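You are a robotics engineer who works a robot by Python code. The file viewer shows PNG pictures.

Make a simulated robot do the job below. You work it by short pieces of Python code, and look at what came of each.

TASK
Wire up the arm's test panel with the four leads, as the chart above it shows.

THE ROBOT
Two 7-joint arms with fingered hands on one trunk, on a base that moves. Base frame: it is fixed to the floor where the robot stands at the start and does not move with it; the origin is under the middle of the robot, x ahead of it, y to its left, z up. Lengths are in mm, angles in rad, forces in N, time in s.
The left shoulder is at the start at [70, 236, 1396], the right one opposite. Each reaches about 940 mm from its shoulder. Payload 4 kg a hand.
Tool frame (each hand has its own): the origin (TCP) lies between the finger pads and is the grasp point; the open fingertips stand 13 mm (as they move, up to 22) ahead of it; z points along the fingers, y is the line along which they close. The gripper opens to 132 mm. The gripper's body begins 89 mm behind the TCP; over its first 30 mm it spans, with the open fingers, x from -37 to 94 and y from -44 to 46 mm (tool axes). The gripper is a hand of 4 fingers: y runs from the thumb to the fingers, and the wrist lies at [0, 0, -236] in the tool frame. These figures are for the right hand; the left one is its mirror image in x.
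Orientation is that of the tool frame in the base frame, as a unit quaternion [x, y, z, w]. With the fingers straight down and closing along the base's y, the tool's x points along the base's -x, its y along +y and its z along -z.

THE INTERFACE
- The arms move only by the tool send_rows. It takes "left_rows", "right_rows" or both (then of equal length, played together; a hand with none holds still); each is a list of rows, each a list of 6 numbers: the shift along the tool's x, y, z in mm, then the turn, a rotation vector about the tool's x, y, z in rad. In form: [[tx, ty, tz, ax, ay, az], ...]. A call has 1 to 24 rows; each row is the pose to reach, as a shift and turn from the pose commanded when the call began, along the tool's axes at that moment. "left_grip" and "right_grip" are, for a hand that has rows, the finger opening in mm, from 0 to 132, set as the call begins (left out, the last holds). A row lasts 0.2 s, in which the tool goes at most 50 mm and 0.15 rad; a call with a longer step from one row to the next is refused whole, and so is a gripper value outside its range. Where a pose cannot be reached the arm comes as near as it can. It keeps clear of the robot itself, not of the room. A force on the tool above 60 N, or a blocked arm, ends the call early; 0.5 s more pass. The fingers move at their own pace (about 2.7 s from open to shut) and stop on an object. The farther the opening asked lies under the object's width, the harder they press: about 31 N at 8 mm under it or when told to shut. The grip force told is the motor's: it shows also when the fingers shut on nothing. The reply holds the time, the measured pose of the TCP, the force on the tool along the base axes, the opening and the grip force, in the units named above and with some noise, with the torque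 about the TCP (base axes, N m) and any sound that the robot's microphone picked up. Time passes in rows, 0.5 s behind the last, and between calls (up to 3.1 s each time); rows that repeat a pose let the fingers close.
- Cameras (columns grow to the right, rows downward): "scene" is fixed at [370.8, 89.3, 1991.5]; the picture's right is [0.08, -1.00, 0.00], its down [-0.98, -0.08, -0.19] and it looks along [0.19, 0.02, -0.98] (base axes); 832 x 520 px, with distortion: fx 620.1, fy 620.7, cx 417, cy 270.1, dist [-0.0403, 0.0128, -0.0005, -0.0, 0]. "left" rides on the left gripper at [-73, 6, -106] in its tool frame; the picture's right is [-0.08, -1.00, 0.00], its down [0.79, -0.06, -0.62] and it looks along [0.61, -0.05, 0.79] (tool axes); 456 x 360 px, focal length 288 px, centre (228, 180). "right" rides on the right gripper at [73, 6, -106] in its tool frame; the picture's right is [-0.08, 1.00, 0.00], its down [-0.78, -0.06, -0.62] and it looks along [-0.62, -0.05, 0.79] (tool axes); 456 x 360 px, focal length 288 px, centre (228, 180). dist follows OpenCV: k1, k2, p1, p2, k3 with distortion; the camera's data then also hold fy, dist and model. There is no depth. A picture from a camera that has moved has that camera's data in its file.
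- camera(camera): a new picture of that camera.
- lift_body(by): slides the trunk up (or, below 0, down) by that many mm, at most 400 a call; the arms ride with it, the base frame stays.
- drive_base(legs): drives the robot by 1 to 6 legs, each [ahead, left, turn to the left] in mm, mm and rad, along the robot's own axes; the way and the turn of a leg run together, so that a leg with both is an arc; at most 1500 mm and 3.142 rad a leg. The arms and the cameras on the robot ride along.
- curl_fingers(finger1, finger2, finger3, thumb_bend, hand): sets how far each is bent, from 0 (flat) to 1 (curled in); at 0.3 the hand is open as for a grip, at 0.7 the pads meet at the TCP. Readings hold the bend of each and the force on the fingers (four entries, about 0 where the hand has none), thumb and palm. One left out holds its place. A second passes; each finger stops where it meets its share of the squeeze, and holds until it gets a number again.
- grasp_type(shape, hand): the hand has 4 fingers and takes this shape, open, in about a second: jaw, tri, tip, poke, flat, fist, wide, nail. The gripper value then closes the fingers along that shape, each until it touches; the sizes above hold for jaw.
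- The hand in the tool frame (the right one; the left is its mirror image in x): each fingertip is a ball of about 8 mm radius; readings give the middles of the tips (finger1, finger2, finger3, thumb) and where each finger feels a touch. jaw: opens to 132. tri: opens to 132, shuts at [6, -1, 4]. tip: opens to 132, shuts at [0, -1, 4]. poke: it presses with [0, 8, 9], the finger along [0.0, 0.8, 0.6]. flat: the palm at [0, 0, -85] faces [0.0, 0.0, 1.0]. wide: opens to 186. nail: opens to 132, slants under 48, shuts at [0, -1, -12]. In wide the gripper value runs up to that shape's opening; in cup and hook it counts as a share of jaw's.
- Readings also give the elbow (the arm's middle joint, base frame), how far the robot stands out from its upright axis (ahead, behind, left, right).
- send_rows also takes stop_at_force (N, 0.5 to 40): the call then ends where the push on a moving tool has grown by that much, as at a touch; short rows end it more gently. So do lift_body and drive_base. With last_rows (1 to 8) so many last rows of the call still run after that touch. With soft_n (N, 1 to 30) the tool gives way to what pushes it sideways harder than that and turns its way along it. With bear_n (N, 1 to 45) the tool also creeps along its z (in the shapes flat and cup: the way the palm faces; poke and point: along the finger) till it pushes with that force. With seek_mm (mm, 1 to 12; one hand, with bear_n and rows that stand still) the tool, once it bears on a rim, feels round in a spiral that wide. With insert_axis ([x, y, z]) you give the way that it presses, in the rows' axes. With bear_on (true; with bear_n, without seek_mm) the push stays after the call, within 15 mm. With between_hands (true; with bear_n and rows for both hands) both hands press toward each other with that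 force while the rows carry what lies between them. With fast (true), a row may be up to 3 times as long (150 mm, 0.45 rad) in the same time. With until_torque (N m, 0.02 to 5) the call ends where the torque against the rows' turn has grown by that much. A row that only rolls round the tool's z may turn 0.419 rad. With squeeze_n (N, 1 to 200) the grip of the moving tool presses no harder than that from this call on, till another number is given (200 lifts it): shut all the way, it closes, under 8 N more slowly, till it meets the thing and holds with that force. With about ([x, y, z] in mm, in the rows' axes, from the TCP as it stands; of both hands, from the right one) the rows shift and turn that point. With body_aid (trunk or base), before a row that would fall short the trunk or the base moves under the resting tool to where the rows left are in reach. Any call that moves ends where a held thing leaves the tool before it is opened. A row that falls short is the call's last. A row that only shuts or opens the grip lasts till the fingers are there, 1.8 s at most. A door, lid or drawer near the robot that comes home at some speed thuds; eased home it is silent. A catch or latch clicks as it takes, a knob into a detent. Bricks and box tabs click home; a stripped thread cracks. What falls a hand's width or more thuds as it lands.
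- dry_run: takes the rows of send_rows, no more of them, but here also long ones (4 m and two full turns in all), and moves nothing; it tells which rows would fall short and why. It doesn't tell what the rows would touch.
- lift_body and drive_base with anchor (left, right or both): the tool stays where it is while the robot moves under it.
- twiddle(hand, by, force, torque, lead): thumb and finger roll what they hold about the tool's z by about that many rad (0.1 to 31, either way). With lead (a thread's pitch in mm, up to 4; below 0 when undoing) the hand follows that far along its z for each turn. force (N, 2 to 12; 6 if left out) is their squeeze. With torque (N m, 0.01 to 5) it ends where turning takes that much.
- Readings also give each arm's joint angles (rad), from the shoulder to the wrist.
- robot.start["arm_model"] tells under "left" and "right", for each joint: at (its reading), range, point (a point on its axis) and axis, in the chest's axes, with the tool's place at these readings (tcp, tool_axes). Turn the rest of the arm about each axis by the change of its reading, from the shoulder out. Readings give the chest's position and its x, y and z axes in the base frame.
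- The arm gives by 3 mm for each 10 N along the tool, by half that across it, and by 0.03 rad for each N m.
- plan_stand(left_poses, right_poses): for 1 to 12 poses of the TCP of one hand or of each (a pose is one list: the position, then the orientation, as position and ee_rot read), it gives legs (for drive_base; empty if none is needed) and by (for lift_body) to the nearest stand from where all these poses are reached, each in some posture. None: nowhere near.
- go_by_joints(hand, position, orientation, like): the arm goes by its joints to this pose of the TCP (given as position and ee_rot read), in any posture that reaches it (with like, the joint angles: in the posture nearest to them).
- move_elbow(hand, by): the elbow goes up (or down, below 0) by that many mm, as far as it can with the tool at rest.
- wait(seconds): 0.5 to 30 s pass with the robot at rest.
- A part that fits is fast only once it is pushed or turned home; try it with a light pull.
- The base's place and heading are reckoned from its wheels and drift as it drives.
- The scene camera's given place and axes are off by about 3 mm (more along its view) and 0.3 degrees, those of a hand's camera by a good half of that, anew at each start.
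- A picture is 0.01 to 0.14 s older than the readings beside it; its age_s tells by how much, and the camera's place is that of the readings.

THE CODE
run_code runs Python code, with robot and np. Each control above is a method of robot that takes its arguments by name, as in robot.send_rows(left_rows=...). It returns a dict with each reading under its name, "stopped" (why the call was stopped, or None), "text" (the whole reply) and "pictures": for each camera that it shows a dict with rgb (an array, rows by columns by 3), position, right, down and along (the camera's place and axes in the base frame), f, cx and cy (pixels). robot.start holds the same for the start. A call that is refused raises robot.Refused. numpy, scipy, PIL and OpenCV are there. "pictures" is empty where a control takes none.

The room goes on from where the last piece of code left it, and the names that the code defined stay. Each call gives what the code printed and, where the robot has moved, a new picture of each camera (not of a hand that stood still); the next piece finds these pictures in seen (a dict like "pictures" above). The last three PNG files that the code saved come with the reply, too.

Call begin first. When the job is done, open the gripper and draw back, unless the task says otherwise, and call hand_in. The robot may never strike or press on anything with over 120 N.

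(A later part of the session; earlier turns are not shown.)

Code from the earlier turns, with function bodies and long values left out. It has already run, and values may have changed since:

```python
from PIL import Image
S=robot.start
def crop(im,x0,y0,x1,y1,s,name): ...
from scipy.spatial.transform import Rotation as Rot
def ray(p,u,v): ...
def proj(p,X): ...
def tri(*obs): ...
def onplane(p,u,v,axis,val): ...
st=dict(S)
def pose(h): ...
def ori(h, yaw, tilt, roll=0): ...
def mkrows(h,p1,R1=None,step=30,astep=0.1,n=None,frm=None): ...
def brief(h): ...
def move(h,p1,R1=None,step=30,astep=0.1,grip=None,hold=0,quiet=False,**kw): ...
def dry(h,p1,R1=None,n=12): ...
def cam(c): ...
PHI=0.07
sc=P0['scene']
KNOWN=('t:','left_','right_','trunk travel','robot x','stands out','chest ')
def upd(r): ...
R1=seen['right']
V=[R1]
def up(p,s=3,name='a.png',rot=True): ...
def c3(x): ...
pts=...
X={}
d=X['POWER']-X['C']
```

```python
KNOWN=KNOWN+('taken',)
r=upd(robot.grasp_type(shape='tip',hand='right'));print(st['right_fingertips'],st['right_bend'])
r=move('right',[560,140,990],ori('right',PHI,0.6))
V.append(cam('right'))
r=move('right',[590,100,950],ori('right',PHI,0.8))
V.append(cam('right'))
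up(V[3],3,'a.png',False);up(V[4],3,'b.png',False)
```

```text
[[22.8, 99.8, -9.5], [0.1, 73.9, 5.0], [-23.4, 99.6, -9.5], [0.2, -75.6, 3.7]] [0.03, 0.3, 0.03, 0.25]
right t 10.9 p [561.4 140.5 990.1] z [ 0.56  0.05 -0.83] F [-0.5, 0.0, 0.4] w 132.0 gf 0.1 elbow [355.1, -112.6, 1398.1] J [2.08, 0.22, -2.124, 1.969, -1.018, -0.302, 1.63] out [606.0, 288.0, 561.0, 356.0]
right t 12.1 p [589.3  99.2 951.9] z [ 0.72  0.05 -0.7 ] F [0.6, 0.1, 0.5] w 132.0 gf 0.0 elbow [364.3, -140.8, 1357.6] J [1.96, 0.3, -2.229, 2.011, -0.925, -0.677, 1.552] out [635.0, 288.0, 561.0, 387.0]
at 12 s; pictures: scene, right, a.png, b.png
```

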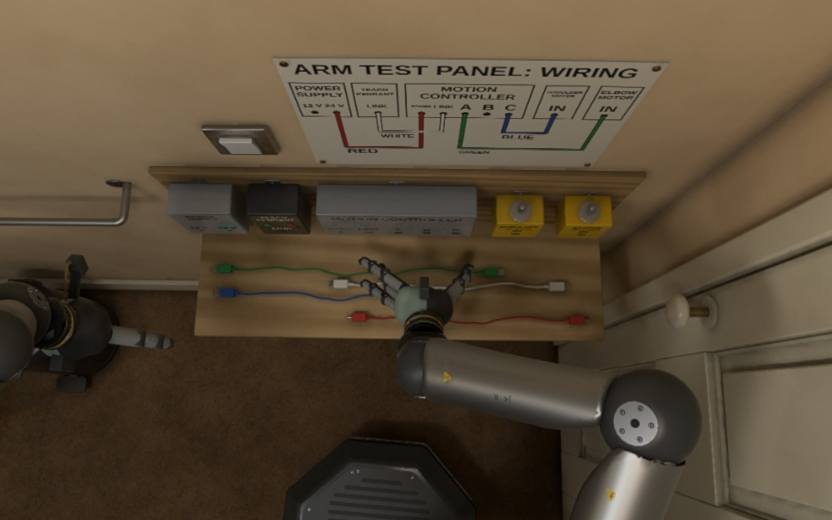

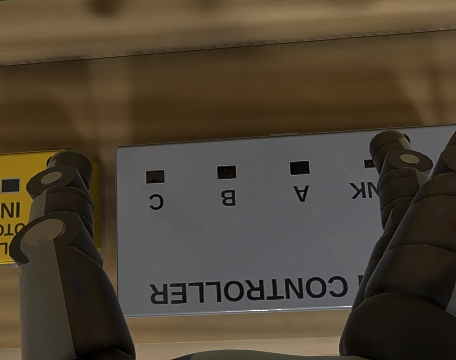

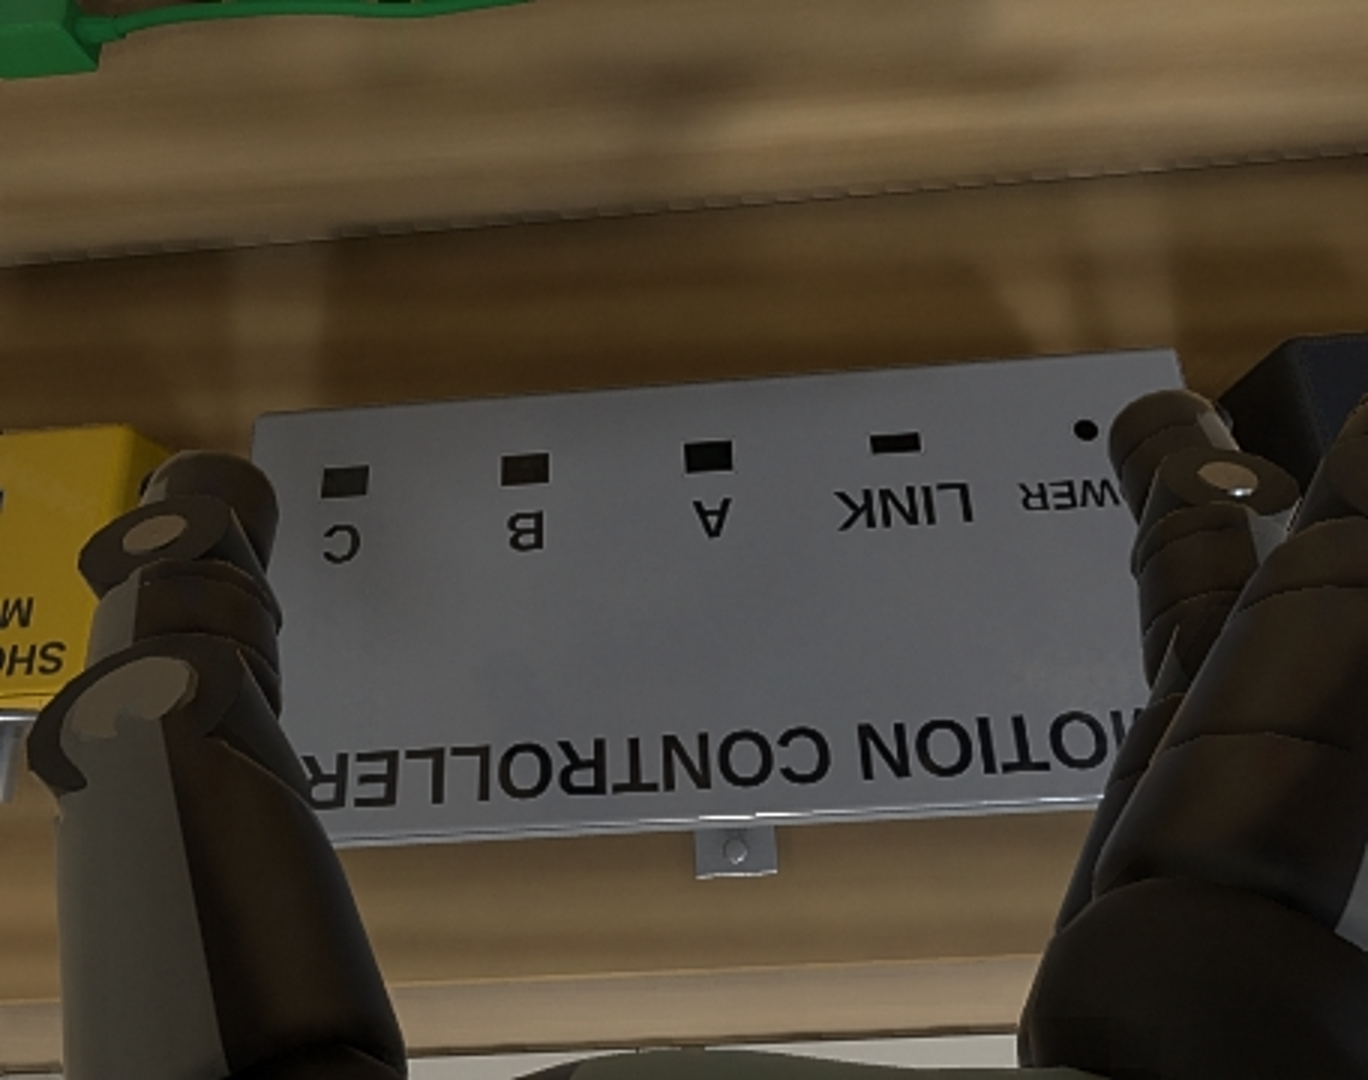

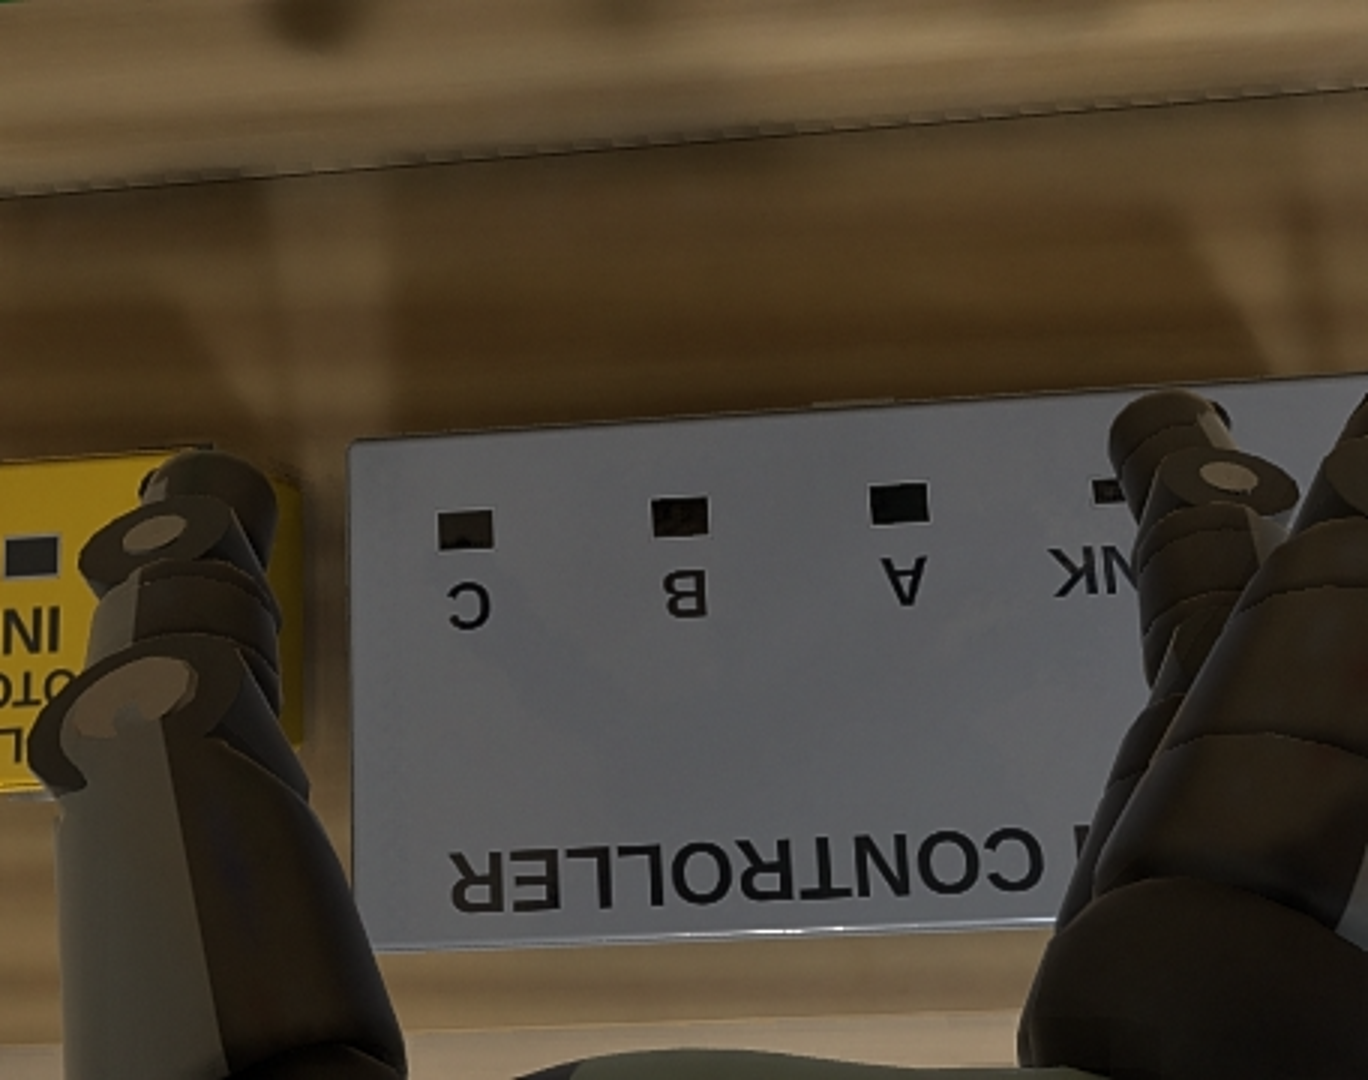

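```python
AM=S['arm_model']
def fk(h,q):
    m=AM[h];T=np.eye(4);P=[]
    for i in range(7):
        pt=np.array(m['point'][i]);ax=np.array(m['axis'][i]);ax=ax/np.linalg.norm(ax)
        P.append(T[:3,:3]@pt+T[:3,3])
        R=Rot.from_rotvec(ax*(q[i]-m['at'][i])).as_matrix();A=np.eye(4);A[:3,:3]=R;A[:3,3]=pt-R@pt;T=T@A
    return T[:3,:3]@m['tcp']+T[:3,3],T[:3,:3]@np.array(m['tool_axes']).T,np.array(P)
def fkb(h,q,cp=None,cR=None):
    cp=np.array(st['chest position']) if cp is None else cp;cR=np.array(st['chest axes']).T if cR is None else cR
    p,R,P=fk(h,q);return cp+cR@p,cR@R,cp+P@cR.T
print(fkb('right',st['right_joint angles']),pose('right'))
from scipy.optimize import least_squares
def ik(h,p,R,q0,cp=None,cR=None,w=3):
    rg=np.array(AM[h]['range']);mid=rg.mean(1);hw=(rg[:,1]-rg[:,0])/2
    def f(q):
        a,b,P=fkb(h,q,cp,cR);return np.r_[a-p,300*Rot.from_matrix(b.T@R).as_rotvec(),w*((q-mid)/hw)**3]
    s=least_squares(f,np.clip(q0,rg[:,0]+.01,rg[:,1]-.01),bounds=(rg[:,0],rg[:,1]))
    return s.x,np.linalg.norm(s.fun[:6]),np.min(hw-abs(s.x-mid)),fkb(h,s.x,cp,cR)[2][3]
print([l for l in r['text'].split('\n') if 'allow' in l])
rng=np.random.default_rng(0)
for nm,p,R in [('park',[380,600,1100],ori('left',PHI,0.3)),('ins',[620,200,944],ori('left',PHI,0.5)),('pickR',[560,60,835],ori('left',PHI-np.pi/2,0.5))]:
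    out=set()
    for k in range(12):
        rg=np.array(AM['left']['range']);q,e,mg,el=ik('left',np.array(p),R,rng.uniform(rg[:,0],rg[:,1]))
        if e<2: out.add((tuple(q.round(1)),round(mg,2),tuple(el.round(-1))))
    print(nm);[print('  ',np.array(o[0]),o[1],np.array(o[2])) for o in out]
```

```text
(array([583.49,  96.73, 952.72]), array([[-0.69, -0.07,  0.72],
       [-0.05,  1.  ,  0.05],
       [-0.72,  0.  , -0.69]]), array([[  43.74,    7.54, 1244.11],
       [  43.66,  -65.76, 1244.11],
       [ 135.77,  -96.64, 1281.94],
       [ 364.62, -145.06, 1355.21],
       [ 404.17,   83.47, 1194.87],
       [ 413.93,   85.1 , 1117.04],
       [ 453.37,   87.82, 1078.8 ]])) (array([589.3,  99.2, 951.9]), array([[-0.7 , -0.07,  0.72],
       [-0.05,  1.  ,  0.05],
       [-0.72, -0.  , -0.7 ]]))
["right joints allow a turn about the tool's z of: [1.745, -4.712]"]
park
   [ 0.3  2.2 -0.1  2.3 -1.1  0.3  0.9] 0.21 [  20.  690. 1440.]
ins
   [ 0.6  0.  -0.7  1.7  0.3 -1.8 -1.2] 0.21 [270. 390. 980.]
   [ 1.8  0.2 -2.   1.6 -1.1 -0.2  1.5] 0.34 [ 380.  440. 1320.]
pickR
   [ 1.4  0.2 -1.7  1.2 -0.9  0.1 -0.5] 0.54 [ 380.  430. 1170.]
at 12 s; pictures: none, as the robot has not moved
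```

```python
q0=np.array(st['left_joint angles'])
for tgt in ([380,560,1080],[350,650,1080],[350,750,1050],[300,850,1000]):
    q,e,mg,el=ik('left',np.array(tgt),ori('left',PHI,0.3),np.array([2.2,0.5,-2,2,-1.1,0,1.6]))
    print(tgt,q,e,mg,el)
    print(np.array([np.r_[fkb('left',q0+(q-q0)*s)[0],fkb('left',q0+(q-q0)*s)[2][3]] for s in np.linspace(0,1,6)]).round())
print(cam('left')['position'],[l for l in st['text'].split('\n') if 'allow' in l])
```

```text
[380, 560, 1080] [ 2.93  1.29 -2.57  2.36 -1.47  0.2   1.  ] 13.239695524031132 2.220446049250313e-16 [  93.29  734.72 1347.24]
[[ 415.  539. 1097.  145.  644. 1477.]
 [ 355.  645. 1105.   10.  702. 1425.]
 [ 338.  622. 1052.  -28.  739. 1316.]
 [ 365.  540. 1026.   24.  753. 1248.]
 [ 385.  499. 1038.   91.  750. 1268.]
 [ 389.  551. 1079.   93.  735. 1347.]]
[350, 650, 1080] [ 2.8   1.31 -2.57  2.12 -1.47  0.14  0.77] 89.32325504959911 2.220446049250313e-16 [ 104.33  736.83 1333.75]
[[ 415.  539. 1097.  145.  644. 1477.]
 [ 362.  661. 1106.   14.  701. 1427.]
 [ 344.  660. 1046.  -27.  738. 1322.]
 [ 376.  593. 1005.   20.  753. 1249.]
 [ 410.  554. 1010.   89.  751. 1260.]
 [ 423.  607. 1058.  104.  737. 1334.]]
[350, 750, 1050] [ 0.53  2.15 -0.69  2.02 -0.97  0.32  0.36] 0.015274245151770576 0.41108357050810573 [ -22.66  706.12 1407.26]
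[[ 415.  539. 1097.  145.  644. 1477.]
 [ 411.  596. 1102.  105.  658. 1476.]
 [ 400.  647. 1102.   67.  672. 1468.]
 [ 384.  691. 1093.   33.  684. 1453.]
 [ 366.  726. 1075.    2.  696. 1432.]
 [ 350.  750. 1050.  -23.  706. 1407.]]
[300, 850, 1000] [ 0.63  2.13 -1.02  1.79 -0.86  0.37  0.05] 0.009986728143069584 0.43472666588109954 [ -38.23  713.82 1384.13]
[[ 415.  539. 1097.  145.  644. 1477.]
 [ 415.  617. 1102.  100.  661. 1475.]
 [ 399.  693. 1098.   58.  676. 1463.]
 [ 372.  759. 1080.   19.  691. 1443.]
 [ 337.  812. 1047.  -13.  703. 1416.]
 [ 300.  850. 1000.  -38.  714. 1384.]]
[ 493.6  546.7 1200.5] []
at 12 s; pictures: none, as the robot has not moved
```

```python
H=np.pi/2
RP={'pGL':([585,455,833],H),'pBL':([545,470,833],H),'pWL':([568,258,833],H),'pRL':([508,222,833],H),'24V':([615,430,944],0),'pend':([622,345,944],0),'A':([636,148,944],0),'C':([643,49,944],0)}
LP={'pGR':([620,-40,833],-H),'pBR':([555,65,833],-H),'pWR':([597,-160,833],-H),'pRR':([535,-200,833],-H),'POW':([629,247,944],0),'LINK':([632,198,944],0),'sh':([650,-53,944],0),'el':([657,-160,944],0)}
for cp in ([-19,174,1245],[-19,174,1345],[60,174,1300],[60,100,1300],[60,240,1300]):
    print(cp)
    for h,D in (('right',RP),('left',LP)):
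        s=''
        for k,(p,y) in D.items():
            q,e,mg,el=ik(h,np.array(p),ori(h,PHI+y,0.55),np.array([1.8,0.3,-2,1.6,-1,0,1.5 if y==0 else -0.3]),np.array(cp),np.eye(3))
            s+=f' {k}:{e:.0f}/{mg:.2f}/q4={q[3]:.1f}/y{el[1]:.0f}'
        print('  ',s)
```

```text
[-19, 174, 1245]
    pGL:17/0.00/q4=0.6/y94 pBL:8/0.00/q4=0.7/y97 pWL:0/0.55/q4=1.2/y-103 pRL:0/0.56/q4=1.5/y-172 24V:25/0.00/q4=1.0/y95 pend:0/0.10/q4=1.0/y69 A:0/0.37/q4=1.6/y-119 C:0/0.39/q4=1.7/y-210
    pGR:0/0.09/q4=0.5/y276 pBR:0/0.57/q4=1.3/y453 pWR:45/0.00/q4=0.6/y247 pRR:44/0.00/q4=0.7/y244 POW:0/0.35/q4=1.7/y485 LINK:0/0.33/q4=1.6/y437 sh:21/0.00/q4=0.9/y251 el:96/0.00/q4=0.9/y248
[-19, 174, 1345]
    pGL:42/0.00/q4=0.5/y93 pBL:31/0.00/q4=0.6/y96 pWL:0/0.49/q4=0.8/y-64 pRL:0/0.59/q4=1.3/y-147 24V:18/0.00/q4=0.8/y98 pend:0/0.17/q4=1.0/y43 A:0/0.40/q4=1.4/y-129 C:0/0.46/q4=1.6/y-215
    pGR:14/0.00/q4=0.3/y257 pBR:0/0.53/q4=1.0/y422 pWR:69/0.00/q4=0.5/y247 pRR:64/0.00/q4=0.6/y243 POW:0/0.37/q4=1.5/y496 LINK:0/0.34/q4=1.4/y449 sh:20/0.00/q4=0.7/y248 el:97/0.00/q4=0.8/y246
[60, 174, 1300]
    pGL:0/0.06/q4=0.6/y83 pBL:0/0.10/q4=0.8/y69 pWL:0/0.58/q4=1.4/y-141 pRL:0/0.58/q4=1.7/y-197 24V:0/0.00/q4=1.1/y97 pend:0/0.12/q4=1.3/y63 A:0/0.35/q4=1.8/y-122 C:0/0.38/q4=1.9/y-230
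    pGR:0/0.30/q4=0.9/y340 pBR:0/0.59/q4=1.5/y482 pWR:20/0.00/q4=0.6/y244 pRR:23/0.00/q4=0.8/y243 POW:0/0.33/q4=1.9/y486 LINK:0/0.32/q4=1.8/y434 sh:0/0.02/q4=1.1/y254 el:74/0.00/q4=1.0/y246
[60, 100, 1300]
    pGL:39/0.00/q4=0.7/y27 pBL:34/0.00/q4=0.7/y27 pWL:0/0.52/q4=1.2/y-146 pRL:0/0.58/q4=1.6/y-205 24V:53/0.00/q4=1.1/y25 pend:0/0.03/q4=1.2/y16 A:0/0.32/q4=1.6/y-122 C:0/0.36/q4=1.8/y-225
    pGR:0/0.52/q4=1.1/y345 pBR:0/0.60/q4=1.6/y471 pWR:0/0.19/q4=0.8/y229 pRR:0/0.16/q4=1.0/y221 POW:0/0.34/q4=2.0/y496 LINK:0/0.33/q4=1.9/y441 sh:0/0.10/q4=1.2/y203 el:21/0.00/q4=1.0/y174
[60, 240, 1300]
    pGL:0/0.31/q4=1.0/y64 pBL:0/0.34/q4=1.1/y56 pWL:0/0.58/q4=1.5/y-129 pRL:0/0.58/q4=1.8/y-183 24V:0/0.07/q4=1.2/y146 pend:0/0.28/q4=1.5/y74 A:0/0.37/q4=1.9/y-129 C:0/0.40/q4=2.0/y-226
    pGR:0/0.02/q4=0.6/y317 pBR:0/0.53/q4=1.3/y486 pWR:64/0.00/q4=0.7/y309 pRR:71/0.00/q4=0.8/y310 POW:0/0.31/q4=1.8/y482 LINK:0/0.28/q4=1.6/y436 sh:43/0.00/q4=1.1/y313 el:122/0.00/q4=1.0/y312
at 12 s; pictures: none, as the robot has not moved
```

```python
r=move('right',[520,150,1020],ori('right',PHI,0.5))
def tips(h='right'):print(st[h+'_shape'],st[h+'_gripper_width'],st[h+'_bend'],st[h+'_fingertips'])
def grip(h,w,n=1,**kw):
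    return upd(robot.send_rows(**{h+'_rows':[[0]*6]*n,h+'_grip':w},**kw))
ims=[]
grip('right',40);tips();grip('right',18);tips();ims.append(cam('right')['rgb'])
for b in (0,0.15,0.85,1):
    upd(robot.curl_fingers(finger1=b,finger3=b,hand='right'));upd(robot.wait(seconds=1));tips()
ims.append(cam('right')['rgb'])
upd(robot.grasp_type(shape='nail',hand='right'));tips()
grip('right',40,3);grip('right',40);tips();grip('right',18);tips();ims.append(cam('right')['rgb'])
Image.fromarray(np.hstack(ims)).save('a.png')
```

```text
right t 13.6 p [ 517.5  149.5 1018.9] z [ 0.48  0.04 -0.88] F [-0.4, -0.2, 0.5] w 132.0 gf 0.1 elbow [347.1, -117.1, 1414.6] J [2.112, 0.236, -1.993, 2.025, -1.141, -0.15, 1.682] out [563.0, 288.0, 560.0, 361.0]
tip 40.2 [0.02, 0.59, 0.02, 0.58] [[23.1, 100.9, -10.0], [0.0, 26.9, 4.4], [-23.5, 101.1, -9.9], [-0.5, -28.7, 2.9]]
tip 18.8 [0.02, 0.65, 0.02, 0.64] [[23.1, 102.0, -12.4], [-0.4, 17.5, 4.9], [-22.3, 101.5, -12.1], [0.1, -19.0, 2.9]]
fingers 110.6 [0.0, 0.65, 0.01, 0.65] [[22.5, 103.5, -13.5], [-0.4, 17.5, 4.9], [-22.8, 103.1, -13.4], [0.6, -19.7, 4.2]]
fingers 96.2 [0.15, 0.65, 0.14, 0.65] [[23.1, 89.9, -3.0], [-0.4, 17.5, 4.9], [-23.2, 90.3, -3.0], [0.6, -19.7, 4.2]]
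fingers 12.2 [0.79, 0.65, 0.77, 0.65] [[23.2, -8.4, -5.6], [-0.4, 17.5, 4.9], [-23.4, -5.8, -2.5], [0.6, -19.7, 4.2]]
fingers 38.6 [1.0, 0.65, 1.0, 0.37] [[22.5, -21.9, -44.4], [-0.4, 17.5, 4.9], [-22.8, -21.7, -44.0], [0.5, -18.3, 4.0]]
nail 131.4 [0.05, 0.31, 0.04, 0.32] [[22.9, 99.4, -9.5], [-0.2, 72.9, 6.3], [-23.0, 99.5, -9.2], [0.2, -72.4, 5.5]]
nail 38.9 [0.03, 0.62, 0.02, 0.44] [[22.9, 99.4, -9.5], [-0.2, 27.7, -12.2], [-22.2, 101.3, -11.0], [0.0, -29.8, -12.1]]
nail 17.7 [0.05, 0.71, 0.03, 0.53] [[22.9, 98.5, -8.8], [-0.2, 15.5, -11.5], [-23.4, 99.6, -10.0], [0.0, -18.7, -12.6]]
at 32 s; pictures: scene, right, a.png
```

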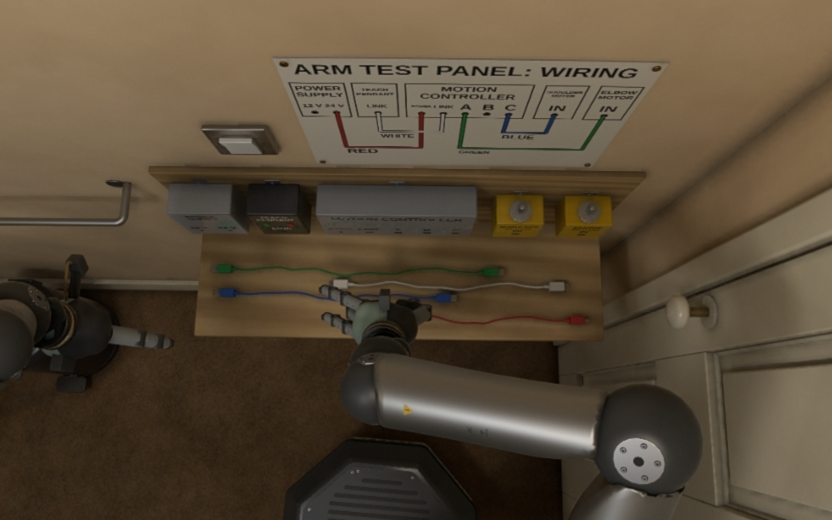

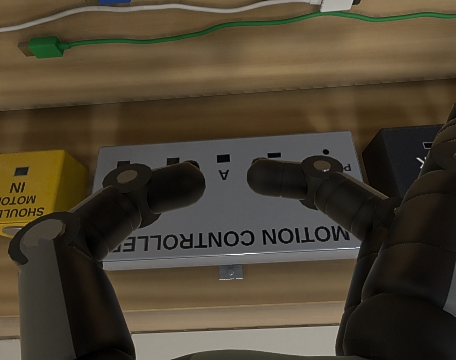

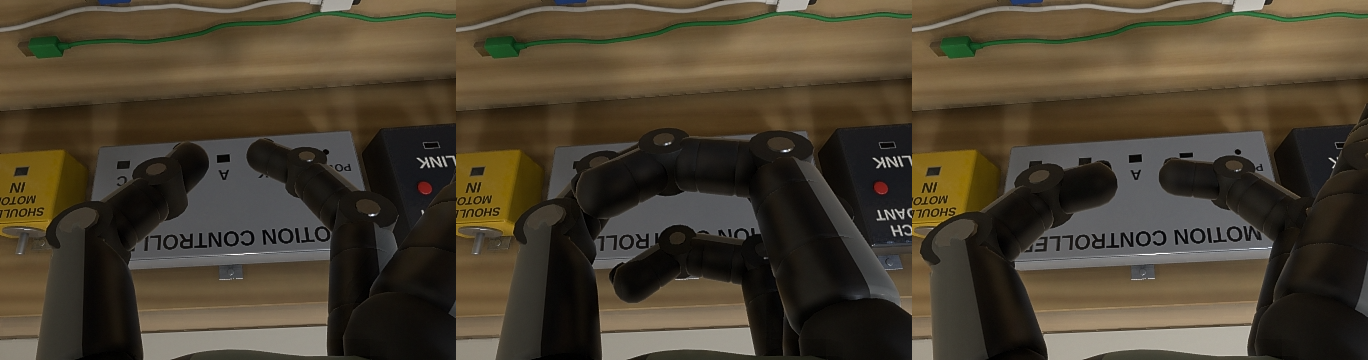

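```python
upd(robot.grasp_type(shape='tip',hand='right'))
move('left',[340,680,1130])
def look(h,p,R,**kw):
    move(h,p,R,hold=1,**kw);p=cam(h);p['tcp']=pose(h);V.append(p);return p
def wallpt(y,d,z):  # d in front of the controller's face
    return np.array([654.2-0.0715*(y-148)-d,y,z])
look('right',wallpt(230,70,970),ori('right',PHI,0.55))
look('right',wallpt(340,70,970),ori('right',PHI+0.25,0.55))
look('right',wallpt(330,110,1020),ori('right',PHI+0.5,0.3))
Image.fromarray(np.hstack([v['rgb'] for v in V[-3:]])).save('a.png')
up(V[-2],3,'b.png',False)
```

```text
left t 35.3 p [ 337.8  679.2 1130.8] z [-0.  0. -1.] F [-0.4, -0.1, 1.0] w 131.4 gf 0.1 elbow [39.7, 658.3, 1486.4] J [0.157, 2.349, -0.195, 2.0, -1.206, 0.691, -2.723] out [563.0, 288.0, 592.0, 361.0]
right t 36.7 p [579.  230.8 970.9] z [ 0.52  0.03 -0.85] F [0.8, -1.4, 0.6] w 131.9 gf 0.0 elbow [368.5, -32.0, 1367.4] J [1.967, -0.017, -2.049, 1.653, -1.075, -0.195, 1.6] out [624.0, 288.0, 591.0, 301.0]
right t 38.0 p [571.5 340.6 968.1] z [ 0.5   0.16 -0.85] F [0.1, -0.3, 0.9] w 131.9 gf 0.0 elbow [366.5, 28.9, 1348.3] J [1.925, -0.197, -2.018, 1.449, -0.974, -0.136, 1.356] out [636.0, 288.0, 592.0, 300.0]
right t 39.3 p [ 529.9  329.2 1020.5] z [ 0.25  0.16 -0.96] F [0.1, 0.1, 0.2] w 131.9 gf 0.1 elbow [352.1, 12.5, 1388.6] J [2.039, -0.141, -1.944, 1.428, -1.026, 0.26, 1.08] out [611.0, 288.0, 592.0, 298.0]
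at 39 s; pictures: scene, right, left, a.png, b.png
```

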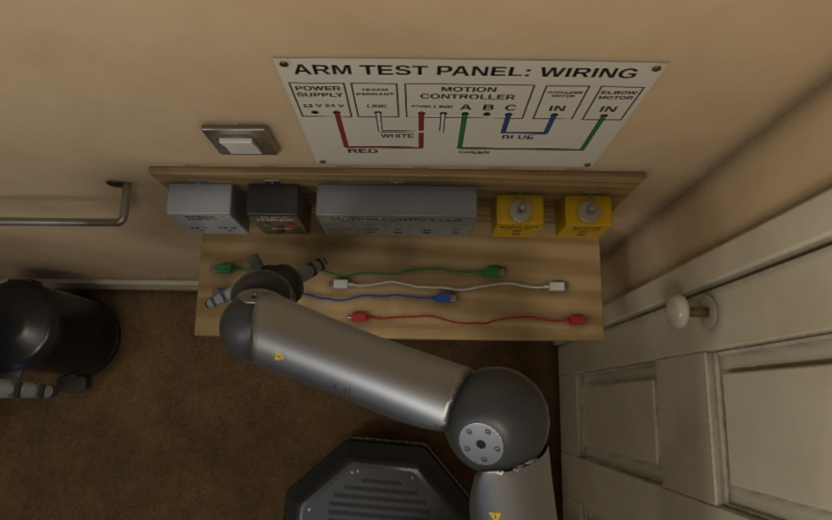

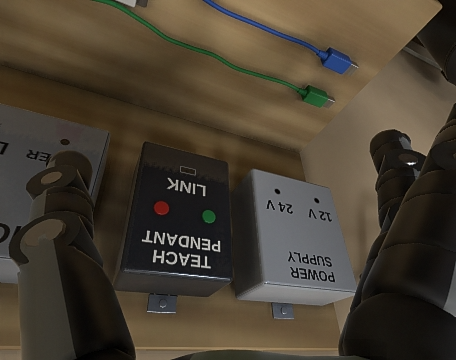

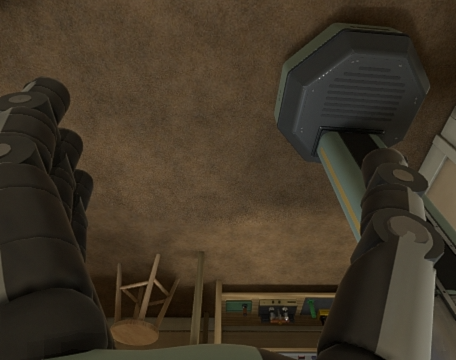

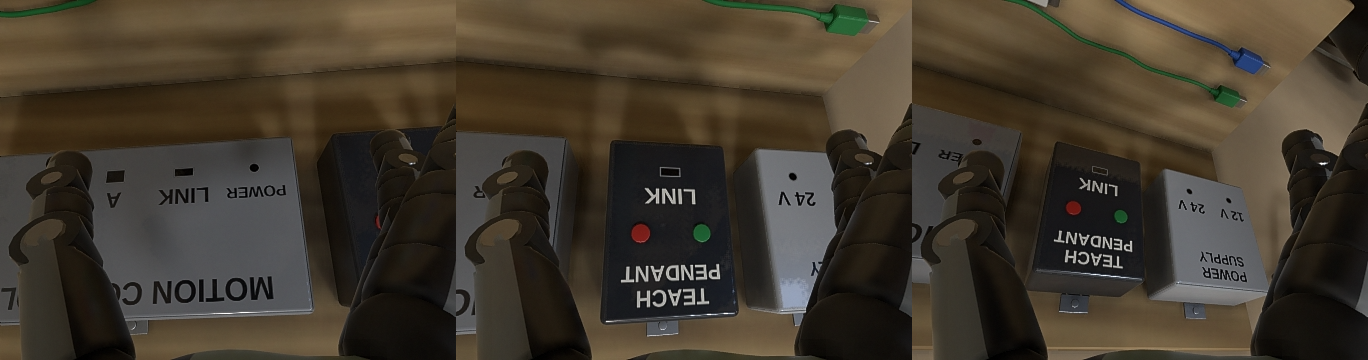

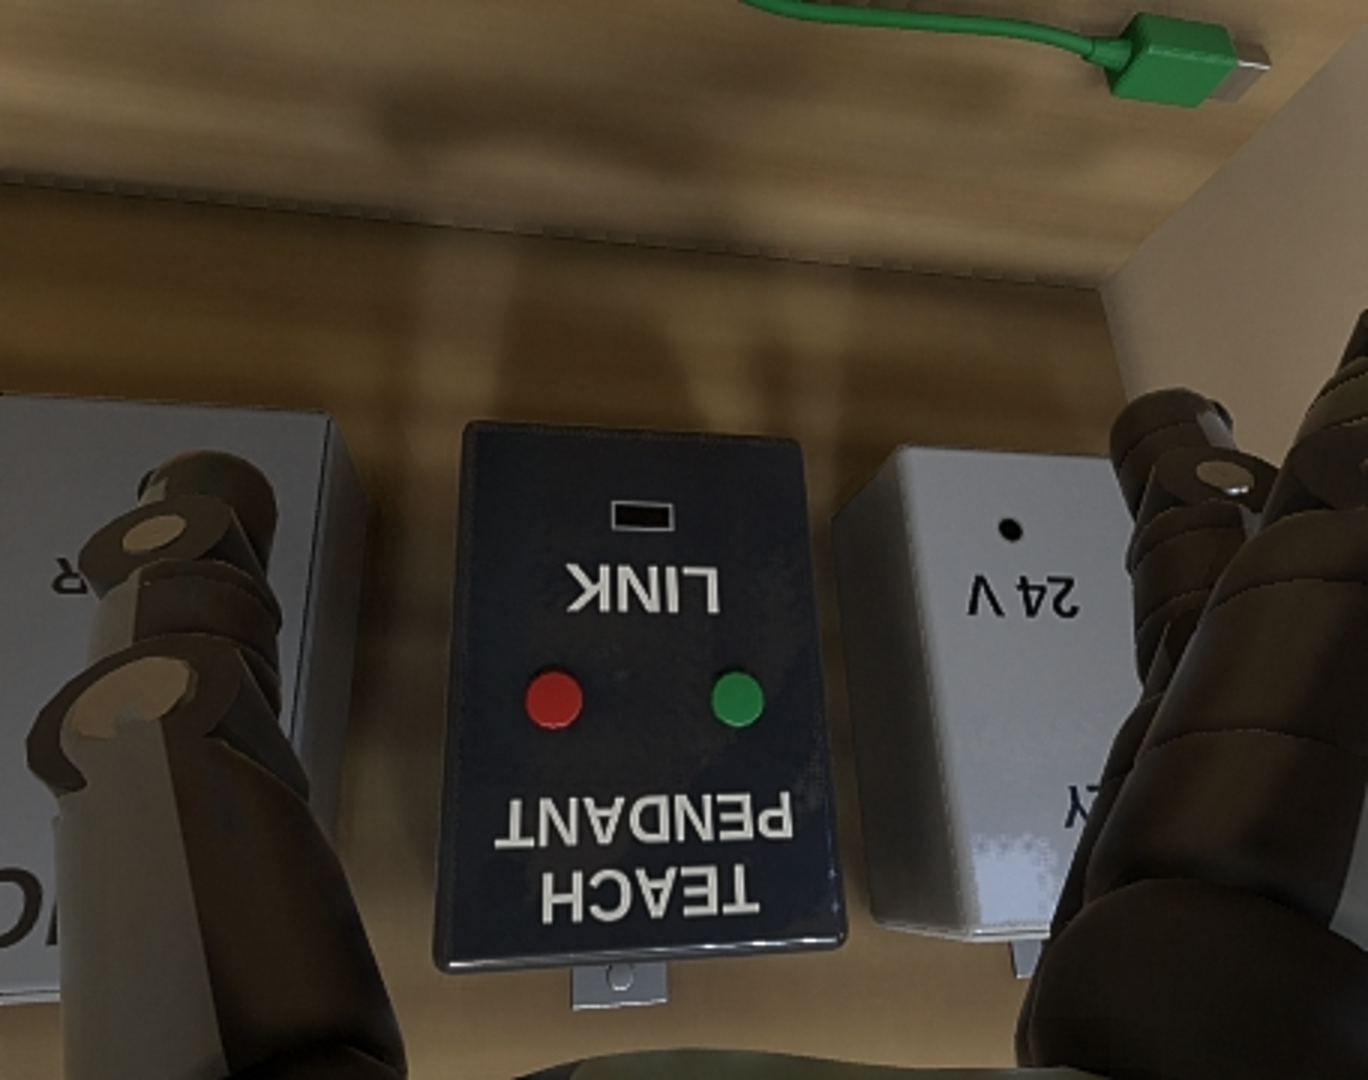

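```python
look('right',wallpt(220,100,960),ori('right',PHI+0.6,0.6))
look('right',wallpt(150,110,980),ori('right',PHI,0.45,0.35))
look('right',wallpt(130,100,970),ori('right',PHI-0.5,0.55))
look('right',wallpt(30,100,970),ori('right',PHI-0.55,0.55))
Image.fromarray(np.vstack([np.hstack([v['rgb'] for v in V[-4:-2]]),np.hstack([v['rgb'] for v in V[-2:]])])).save('a.png')
```

```text
right t 41.1 p [550.7 219.9 960.9] z [ 0.44  0.35 -0.83] F [-0.4, 0.4, -0.6] w 131.9 gf 0.1 elbow [367.4, -136.2, 1356.6] J [1.953, 0.284, -2.115, 1.902, -0.681, -0.264, 0.883] out [640.0, 288.0, 592.0, 377.0]
right t 43.1 p [544.2 150.2 978.8] z [ 0.41  0.34 -0.85] F [0.5, 0.6, 0.3] w 131.9 gf 0.0 elbow [345.7, -214.5, 1346.5] J [1.939, 0.522, -2.028, 2.005, -0.787, -0.213, 1.45] out [589.0, 288.0, 592.0, 458.0]
right t 45.2 p [554.5 126.7 970.4] z [ 0.48 -0.21 -0.85] F [-0.4, 0.6, 0.4] w 131.9 gf 0.0 elbow [366.9, -50.1, 1375.8] J [1.997, 0.037, -2.082, 1.773, -1.293, -0.155, 2.124] out [645.0, 288.0, 591.0, 305.0]
right t 46.7 p [563.7  33.2 969.9] z [ 0.46 -0.24 -0.85] F [-1.5, -0.6, 0.0] w 131.9 gf 0.0 elbow [359.1, -126.8, 1382.1] J [2.04, 0.257, -2.169, 1.897, -1.243, -0.202, 2.056] out [659.0, 288.0, 592.0, 368.0]
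at 47 s; pictures: scene, right, a.png
```

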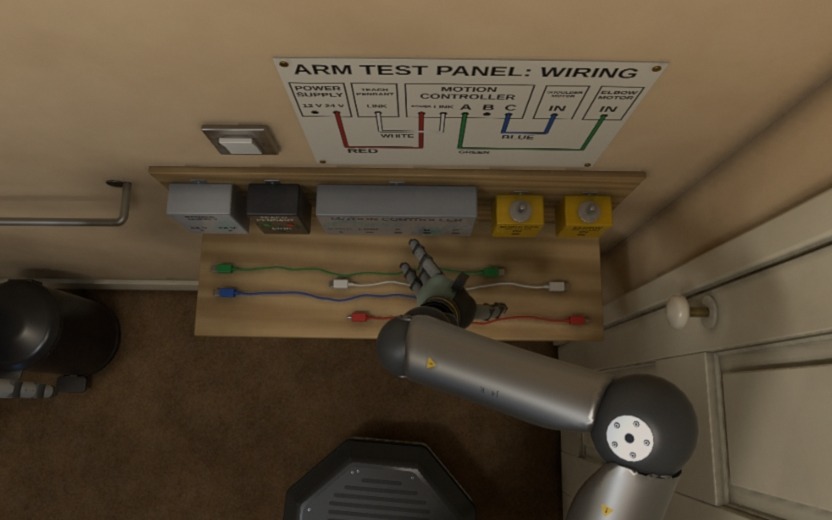

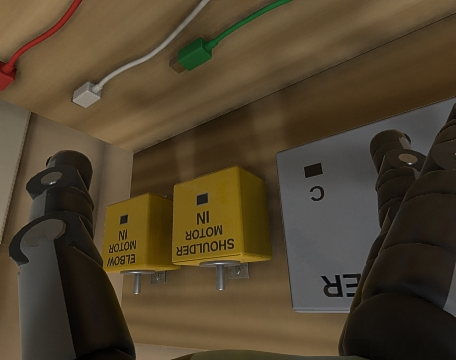

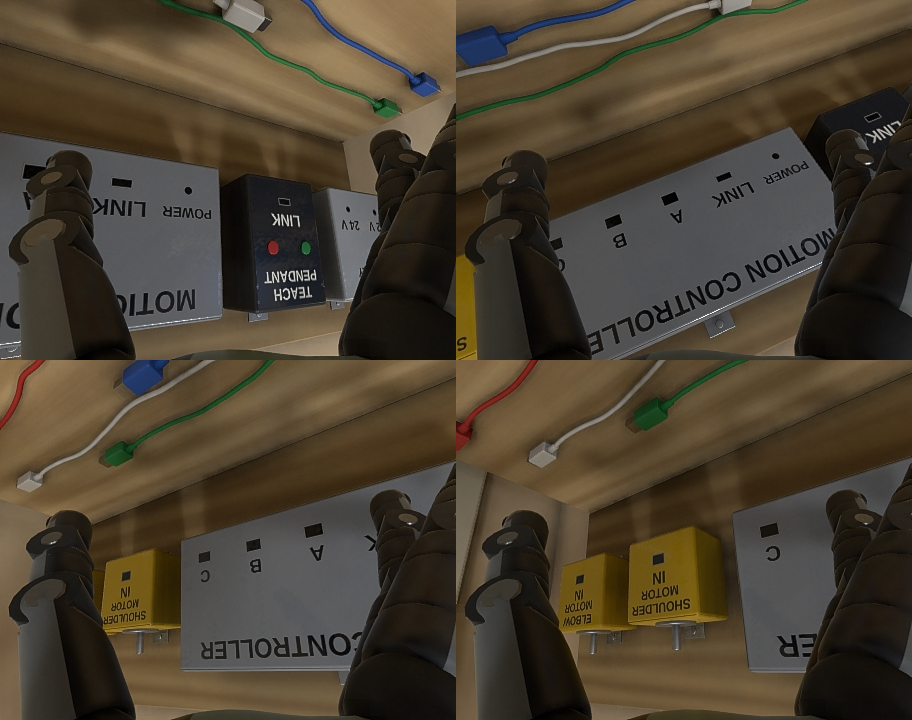

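```python
from scipy import ndimage as ndi
def blob(p,uv,r=12,dark=None):
    g=p['rgb'].astype(float).mean(2);u,v=int(round(uv[0])),int(round(uv[1]))
    if u<r or v<r or u>455-r or v>359-r:return None
    w=g[v-r:v+r+1,u-r:u+r+1];lo=np.percentile(w[r-3:r+4,r-3:r+4],30);hi=np.median(np.r_[w[0],w[-1],w[:,0],w[:,-1]]) if dark is None else lo+dark
    if hi-lo<15:return None
    m=w<(lo+hi)/2;L,n=ndi.label(m)
    ids=L[r-3:r+4,r-3:r+4];ids=ids[ids>0]
    if len(ids)==0:return None
    m=L==np.bincount(ids).argmax()
    if m[0].any() or m[-1].any() or m[:,0].any() or m[:,-1].any():return None
    m=ndi.binary_fill_holes(m)
    wt=np.clip((hi-w)/(hi-lo),0,1)*ndi.binary_dilation(m);wt[ndi.binary_erosion(m)]=1
    yy,xx=np.mgrid[-r:r+1,-r:r+1]
    return np.array([u+(wt*xx).sum()/wt.sum(),v+(wt*yy).sum()/wt.sum()]),wt.sum()
SK={k:X[k].copy() for k in ['C','B','A','LINK','POWER']}
SK['pend']=tri((V[6],214,172),(V[7],188,171),(V[8],284,202))[0]
SK['24V']=tri((V[6],336.5,176),(V[7],277.5,191.5),(V[8],347.5,209))[0]
SK['sh']=tri((V[0],140,98),(V[10],126,216),(V[11],202,199))[0]
SK['el']=tri((V[0],67,103),(V[11],124,219),(V[1],4,173))[0]
print(SK)
OBS=[];tiles=[]
for i,p in enumerate(V):
    for k,x in SK.items():
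        if i==0: continue
        b=blob(p,proj(p,x),r=14 if i>3 else 11,dark=25 if k=='pend' else None)
        if b is not None:
            OBS.append((i,k,b[0]));print(i,k,b[0],round(b[1]),(b[0]-proj(p,x)).round(1))
```

```text
{'C': array([661.43,  48.75, 944.27]), 'B': array([657.87,  98.74, 944.04]), 'A': array([653.66, 148.09, 944.73]), 'LINK': array([650.36, 197.72, 944.41]), 'POWER': array([646.96, 247.25, 944.4 ]), 'pend': array([640.43, 350.03, 945.74]), '24V': array([634.69, 445.17, 944.95]), 'sh': array([667.36, -54.73, 944.59]), 'el': array([ 674.88, -169.13,  944.33])}
1 C [177.48 161.82] 54 [ 1.  -0.2]
1 B [218.08 159.14] 54 [0.7 0. ]
1 A [259.2  156.37] 54 [0.8 0. ]
1 LINK [300.82 153.64] 35 [0.7 0.1]
1 POWER [342.75 150.72] 19 [ 0.5 -0. ]
2 C [151.02 154.03] 74 [-0.1  0.1]
2 B [196.01 151.22] 71 [-0.1  0.3]
2 A [241.49 148.43] 75 [0.2 0.2]
2 LINK [287.55 145.54] 48 [0.2 0.3]
2 POWER [334.56 142.64] 22 [0.4 0.4]
3 POWER [361.51 142.93] 45 [3.3 1.7]
4 C [154.81 176.33] 226 [1.4 2.4]
4 B [226.2  171.86] 228 [1.1 2.6]
4 A [299.22 167.45] 238 [1.2 1.8]
5 A [114.93 176.11] 195 [ 2.3 -0.1]
5 LINK [183.56 171.73] 124 [2.8 0.1]
5 POWER [253.73 167.33] 55 [3.2 0.1]
6 pend [213.5  171.61] 106 [-1.5  0.6]
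6 24V [336.35 176.16] 45 [-1.5  1.2]
7 POWER [ 64.54 141.59] 49 [4.7 1.7]
7 pend [187.31 170.14] 59 [ 0.4 -1.1]
7 24V [276.94 191.01] 22 [ 0.6 -0.8]
8 POWER [187.87 190.21] 44 [3.6 1.3]
8 pend [283.92 201.42] 40 [-0.3 -1. ]
8 24V [347.54 208.93] 19 [-0.1 -0.5]
9 B [156.92 220.98] 149 [ 2.2 -0. ]
9 A [213.4  198.29] 137 [ 2.3 -0.5]
9 LINK [267.42 176.54] 79 [ 2.3 -0.2]
9 POWER [319.16 155.69] 33 [ 2.1 -0.2]
9 pend [416.3 116.7] 51 [-2.5 -0.1]
10 C [203.97 196.6 ] 104 [-0.1 -0.4]
10 B [253.06 184.69] 137 [-0.3  0. ]
10 A [313.3 170. ] 193 [ 0.2 -0.6]
10 sh [125.72 215.62] 65 [-0.1 -0.4]
11 C [312.84 169.89] 197 [-0.6 -0.5]
11 sh [201.89 198.72] 99 [-0.9 -0.3]
11 el [123.49 219.02] 56 [-0.6 -0.1]
at 47 s; pictures: none, as the robot has not moved
```

```python
def corr(p,c,n=None):
    # camera with mount correction c (shift, rotvec in camera axes)
    q=dict(p);R=np.array([p['right'],p['down'],p['along']]).T
    u,_,vt=np.linalg.svd(R);R=u@vt
    if n is not None:c=c+n
    q['position']=np.array(p['position'])+R@c[:3];R=R@Rot.from_rotvec(c[3:6]).as_matrix()
    q['right'],q['down'],q['along']=R.T;return q
OBS=[o for o in OBS if not(o[0]==3) and not (o[0]==7 and o[1]=='POWER')]
for k,uv in dict(C=(345,481),B=(525,469),A=(708,456),LINK=(895,443),POWER=(1086,430)).items():
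    b=blob(V[3],[c3(uv[0]),c3(uv[1])],r=11 if k!='POWER' else 6)
    if b:OBS.append((3,k,b[0]))
OBS+= [(0,'sh',np.array([138.3,97.8])),(0,'el',np.array([66.,103.7]))]
def bundle(OBS,V,SK,sp=0.4,sr=0.001,c0=np.zeros(6),sc=(2,0.004)):
    ks=list(SK);vs=sorted({o[0] for o in OBS})
    def un(x):return x[:6],{k:x[6+3*j:9+3*j] for j,k in enumerate(ks)},{v:x[6+3*len(ks)+6*j:][:6] for j,v in enumerate(vs)}
    def f(x):
        c,P,N=un(x);C={v:corr(V[v],c,N[v]) for v in vs}
        r=[(proj(C[i],P[k])-uv)/0.25 for i,k,uv in OBS]
        return np.r_[np.concatenate(r),(c-c0)[:3]/sc[0],(c-c0)[3:]/sc[1],np.concatenate([np.r_[n[:3]/sp,n[3:]/sr] for n in N.values()])]
    s=least_squares(f,np.r_[c0,np.concatenate([SK[k] for k in ks]),np.zeros(6*len(vs))],x_scale='jac',loss='soft_l1')
    sd=np.sqrt(np.diag(np.linalg.inv(s.jac.T@s.jac)))
    c,P,N=un(s.x);print('cost',s.cost,'px rms',0.25*np.sqrt(np.mean(s.fun[:2*len(OBS)]**2)),'c',c[:3],c[3:]*1000,'sd',sd[:3],sd[3:6]*1000)
    for j,k in enumerate(ks):print(k,P[k],sd[6+3*j:9+3*j])
    return c,P,N
CAL,SK2,N=bundle(OBS,V,SK)
for v,n in N.items():print(v,n[:3],n[3:]*1000)
d=SK2['POWER']-SK2['C'];print(np.arctan2(-d[0],d[1]),np.linalg.norm(d));d=SK2['24V']-SK2['el'];print(np.arctan2(-d[0],d[1]))
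```

```text
cost 15.236633614954279 px rms 0.07492421947378446 c [-1.   -0.2  -3.26] [-1.33  4.22  3.2 ] sd [1.01 1.16 0.59] [2.28 2.46 1.97]
C [658.77  49.9  945.55] [0.86 1.02 1.05]
B [655.46  99.67 945.66] [0.83 0.99 1.05]
A [651.78 149.41 945.93] [0.78 0.98 1.05]
LINK [648.77 199.3  945.89] [0.89 1.   1.04]
POWER [645.54 249.27 945.97] [1.   1.05 1.05]
pend [638.44 348.66 946.4 ] [1.08 1.11 1.04]
24V [632.04 443.8  946.66] [1.35 1.45 1.15]
sh [666.76 -55.58 944.88] [0.96 1.35 1.07]
el [ 674.61 -170.86  944.49] [1.03 1.67 1.21]
0 [0.14 0.1  0.07] [-0.34  0.45  0.02]
1 [-0.18 -0.26 -0.29] [ 0.63 -0.29  0.28]
2 [ 0.42 -0.07  0.1 ] [0.12 0.68 0.22]
3 [-1.26 -0.27 -0.12] [ 0.33 -0.61 -1.04]
4 [ 0.34 -0.46  0.06] [0.41 0.35 0.23]
5 [-0.1   0.58  0.23] [-0.47 -0.04  0.02]
6 [ 0.35 -0.5  -0.06] [ 0.47  0.42 -0.14]
7 [-0.45  0.1   0.02] [-0.18 -0.66  0.05]
8 [0.09 0.21 0.03] [-0.48  0.11  0.26]
9 [-0.14 -0.04 -0.04] [ 0.11 -0.13 -0.23]
10 [-0.05  0.36 -0.06] [-0.41 -0.16  0.1 ]
11 [ 0.06  0.2  -0.03] [-0.24  0.07  0.08]
0.0662341741827151 199.80649746852518
0.06914466595927318
at 47 s; pictures: none, as the robot has not moved
```

```python
PHI=0.069;SK=SK2
EA=np.array([np.cos(PHI),np.sin(PHI),0]);EL=np.array([-np.sin(PHI),np.cos(PHI),0]);EZ=np.array([0,0,1.])
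look('right',[540,40,920],ori('right',PHI-0.4,0.15))
look('right',[545,-30,900],ori('right',PHI-0.9,0.15))
up(V[-2],3,'a.png',False);up(V[-1],3,'b.png',False);print(len(V))
```

```text
right t 48.5 p [539.5  39.8 919.5] z [ 0.14 -0.05 -0.99] F [0.3, 0.0, -0.2] w 131.9 gf 0.1 elbow [362.7, -168.7, 1344.0] J [1.934, 0.38, -2.142, 1.742, -1.11, 0.106, 1.658] out [629.0, 288.0, 592.0, 415.0]
right t 49.9 p [545.6 -31.3 899.4] z [ 0.09 -0.11 -0.99] F [0.6, -0.3, 0.0] w 131.9 gf 0.0 elbow [353.0, -203.0, 1322.4] J [1.883, 0.485, -2.152, 1.688, -1.175, 0.093, 1.997] out [674.0, 288.0, 591.0, 455.0]
14
at 50 s; pictures: scene, right, a.png, b.png
```

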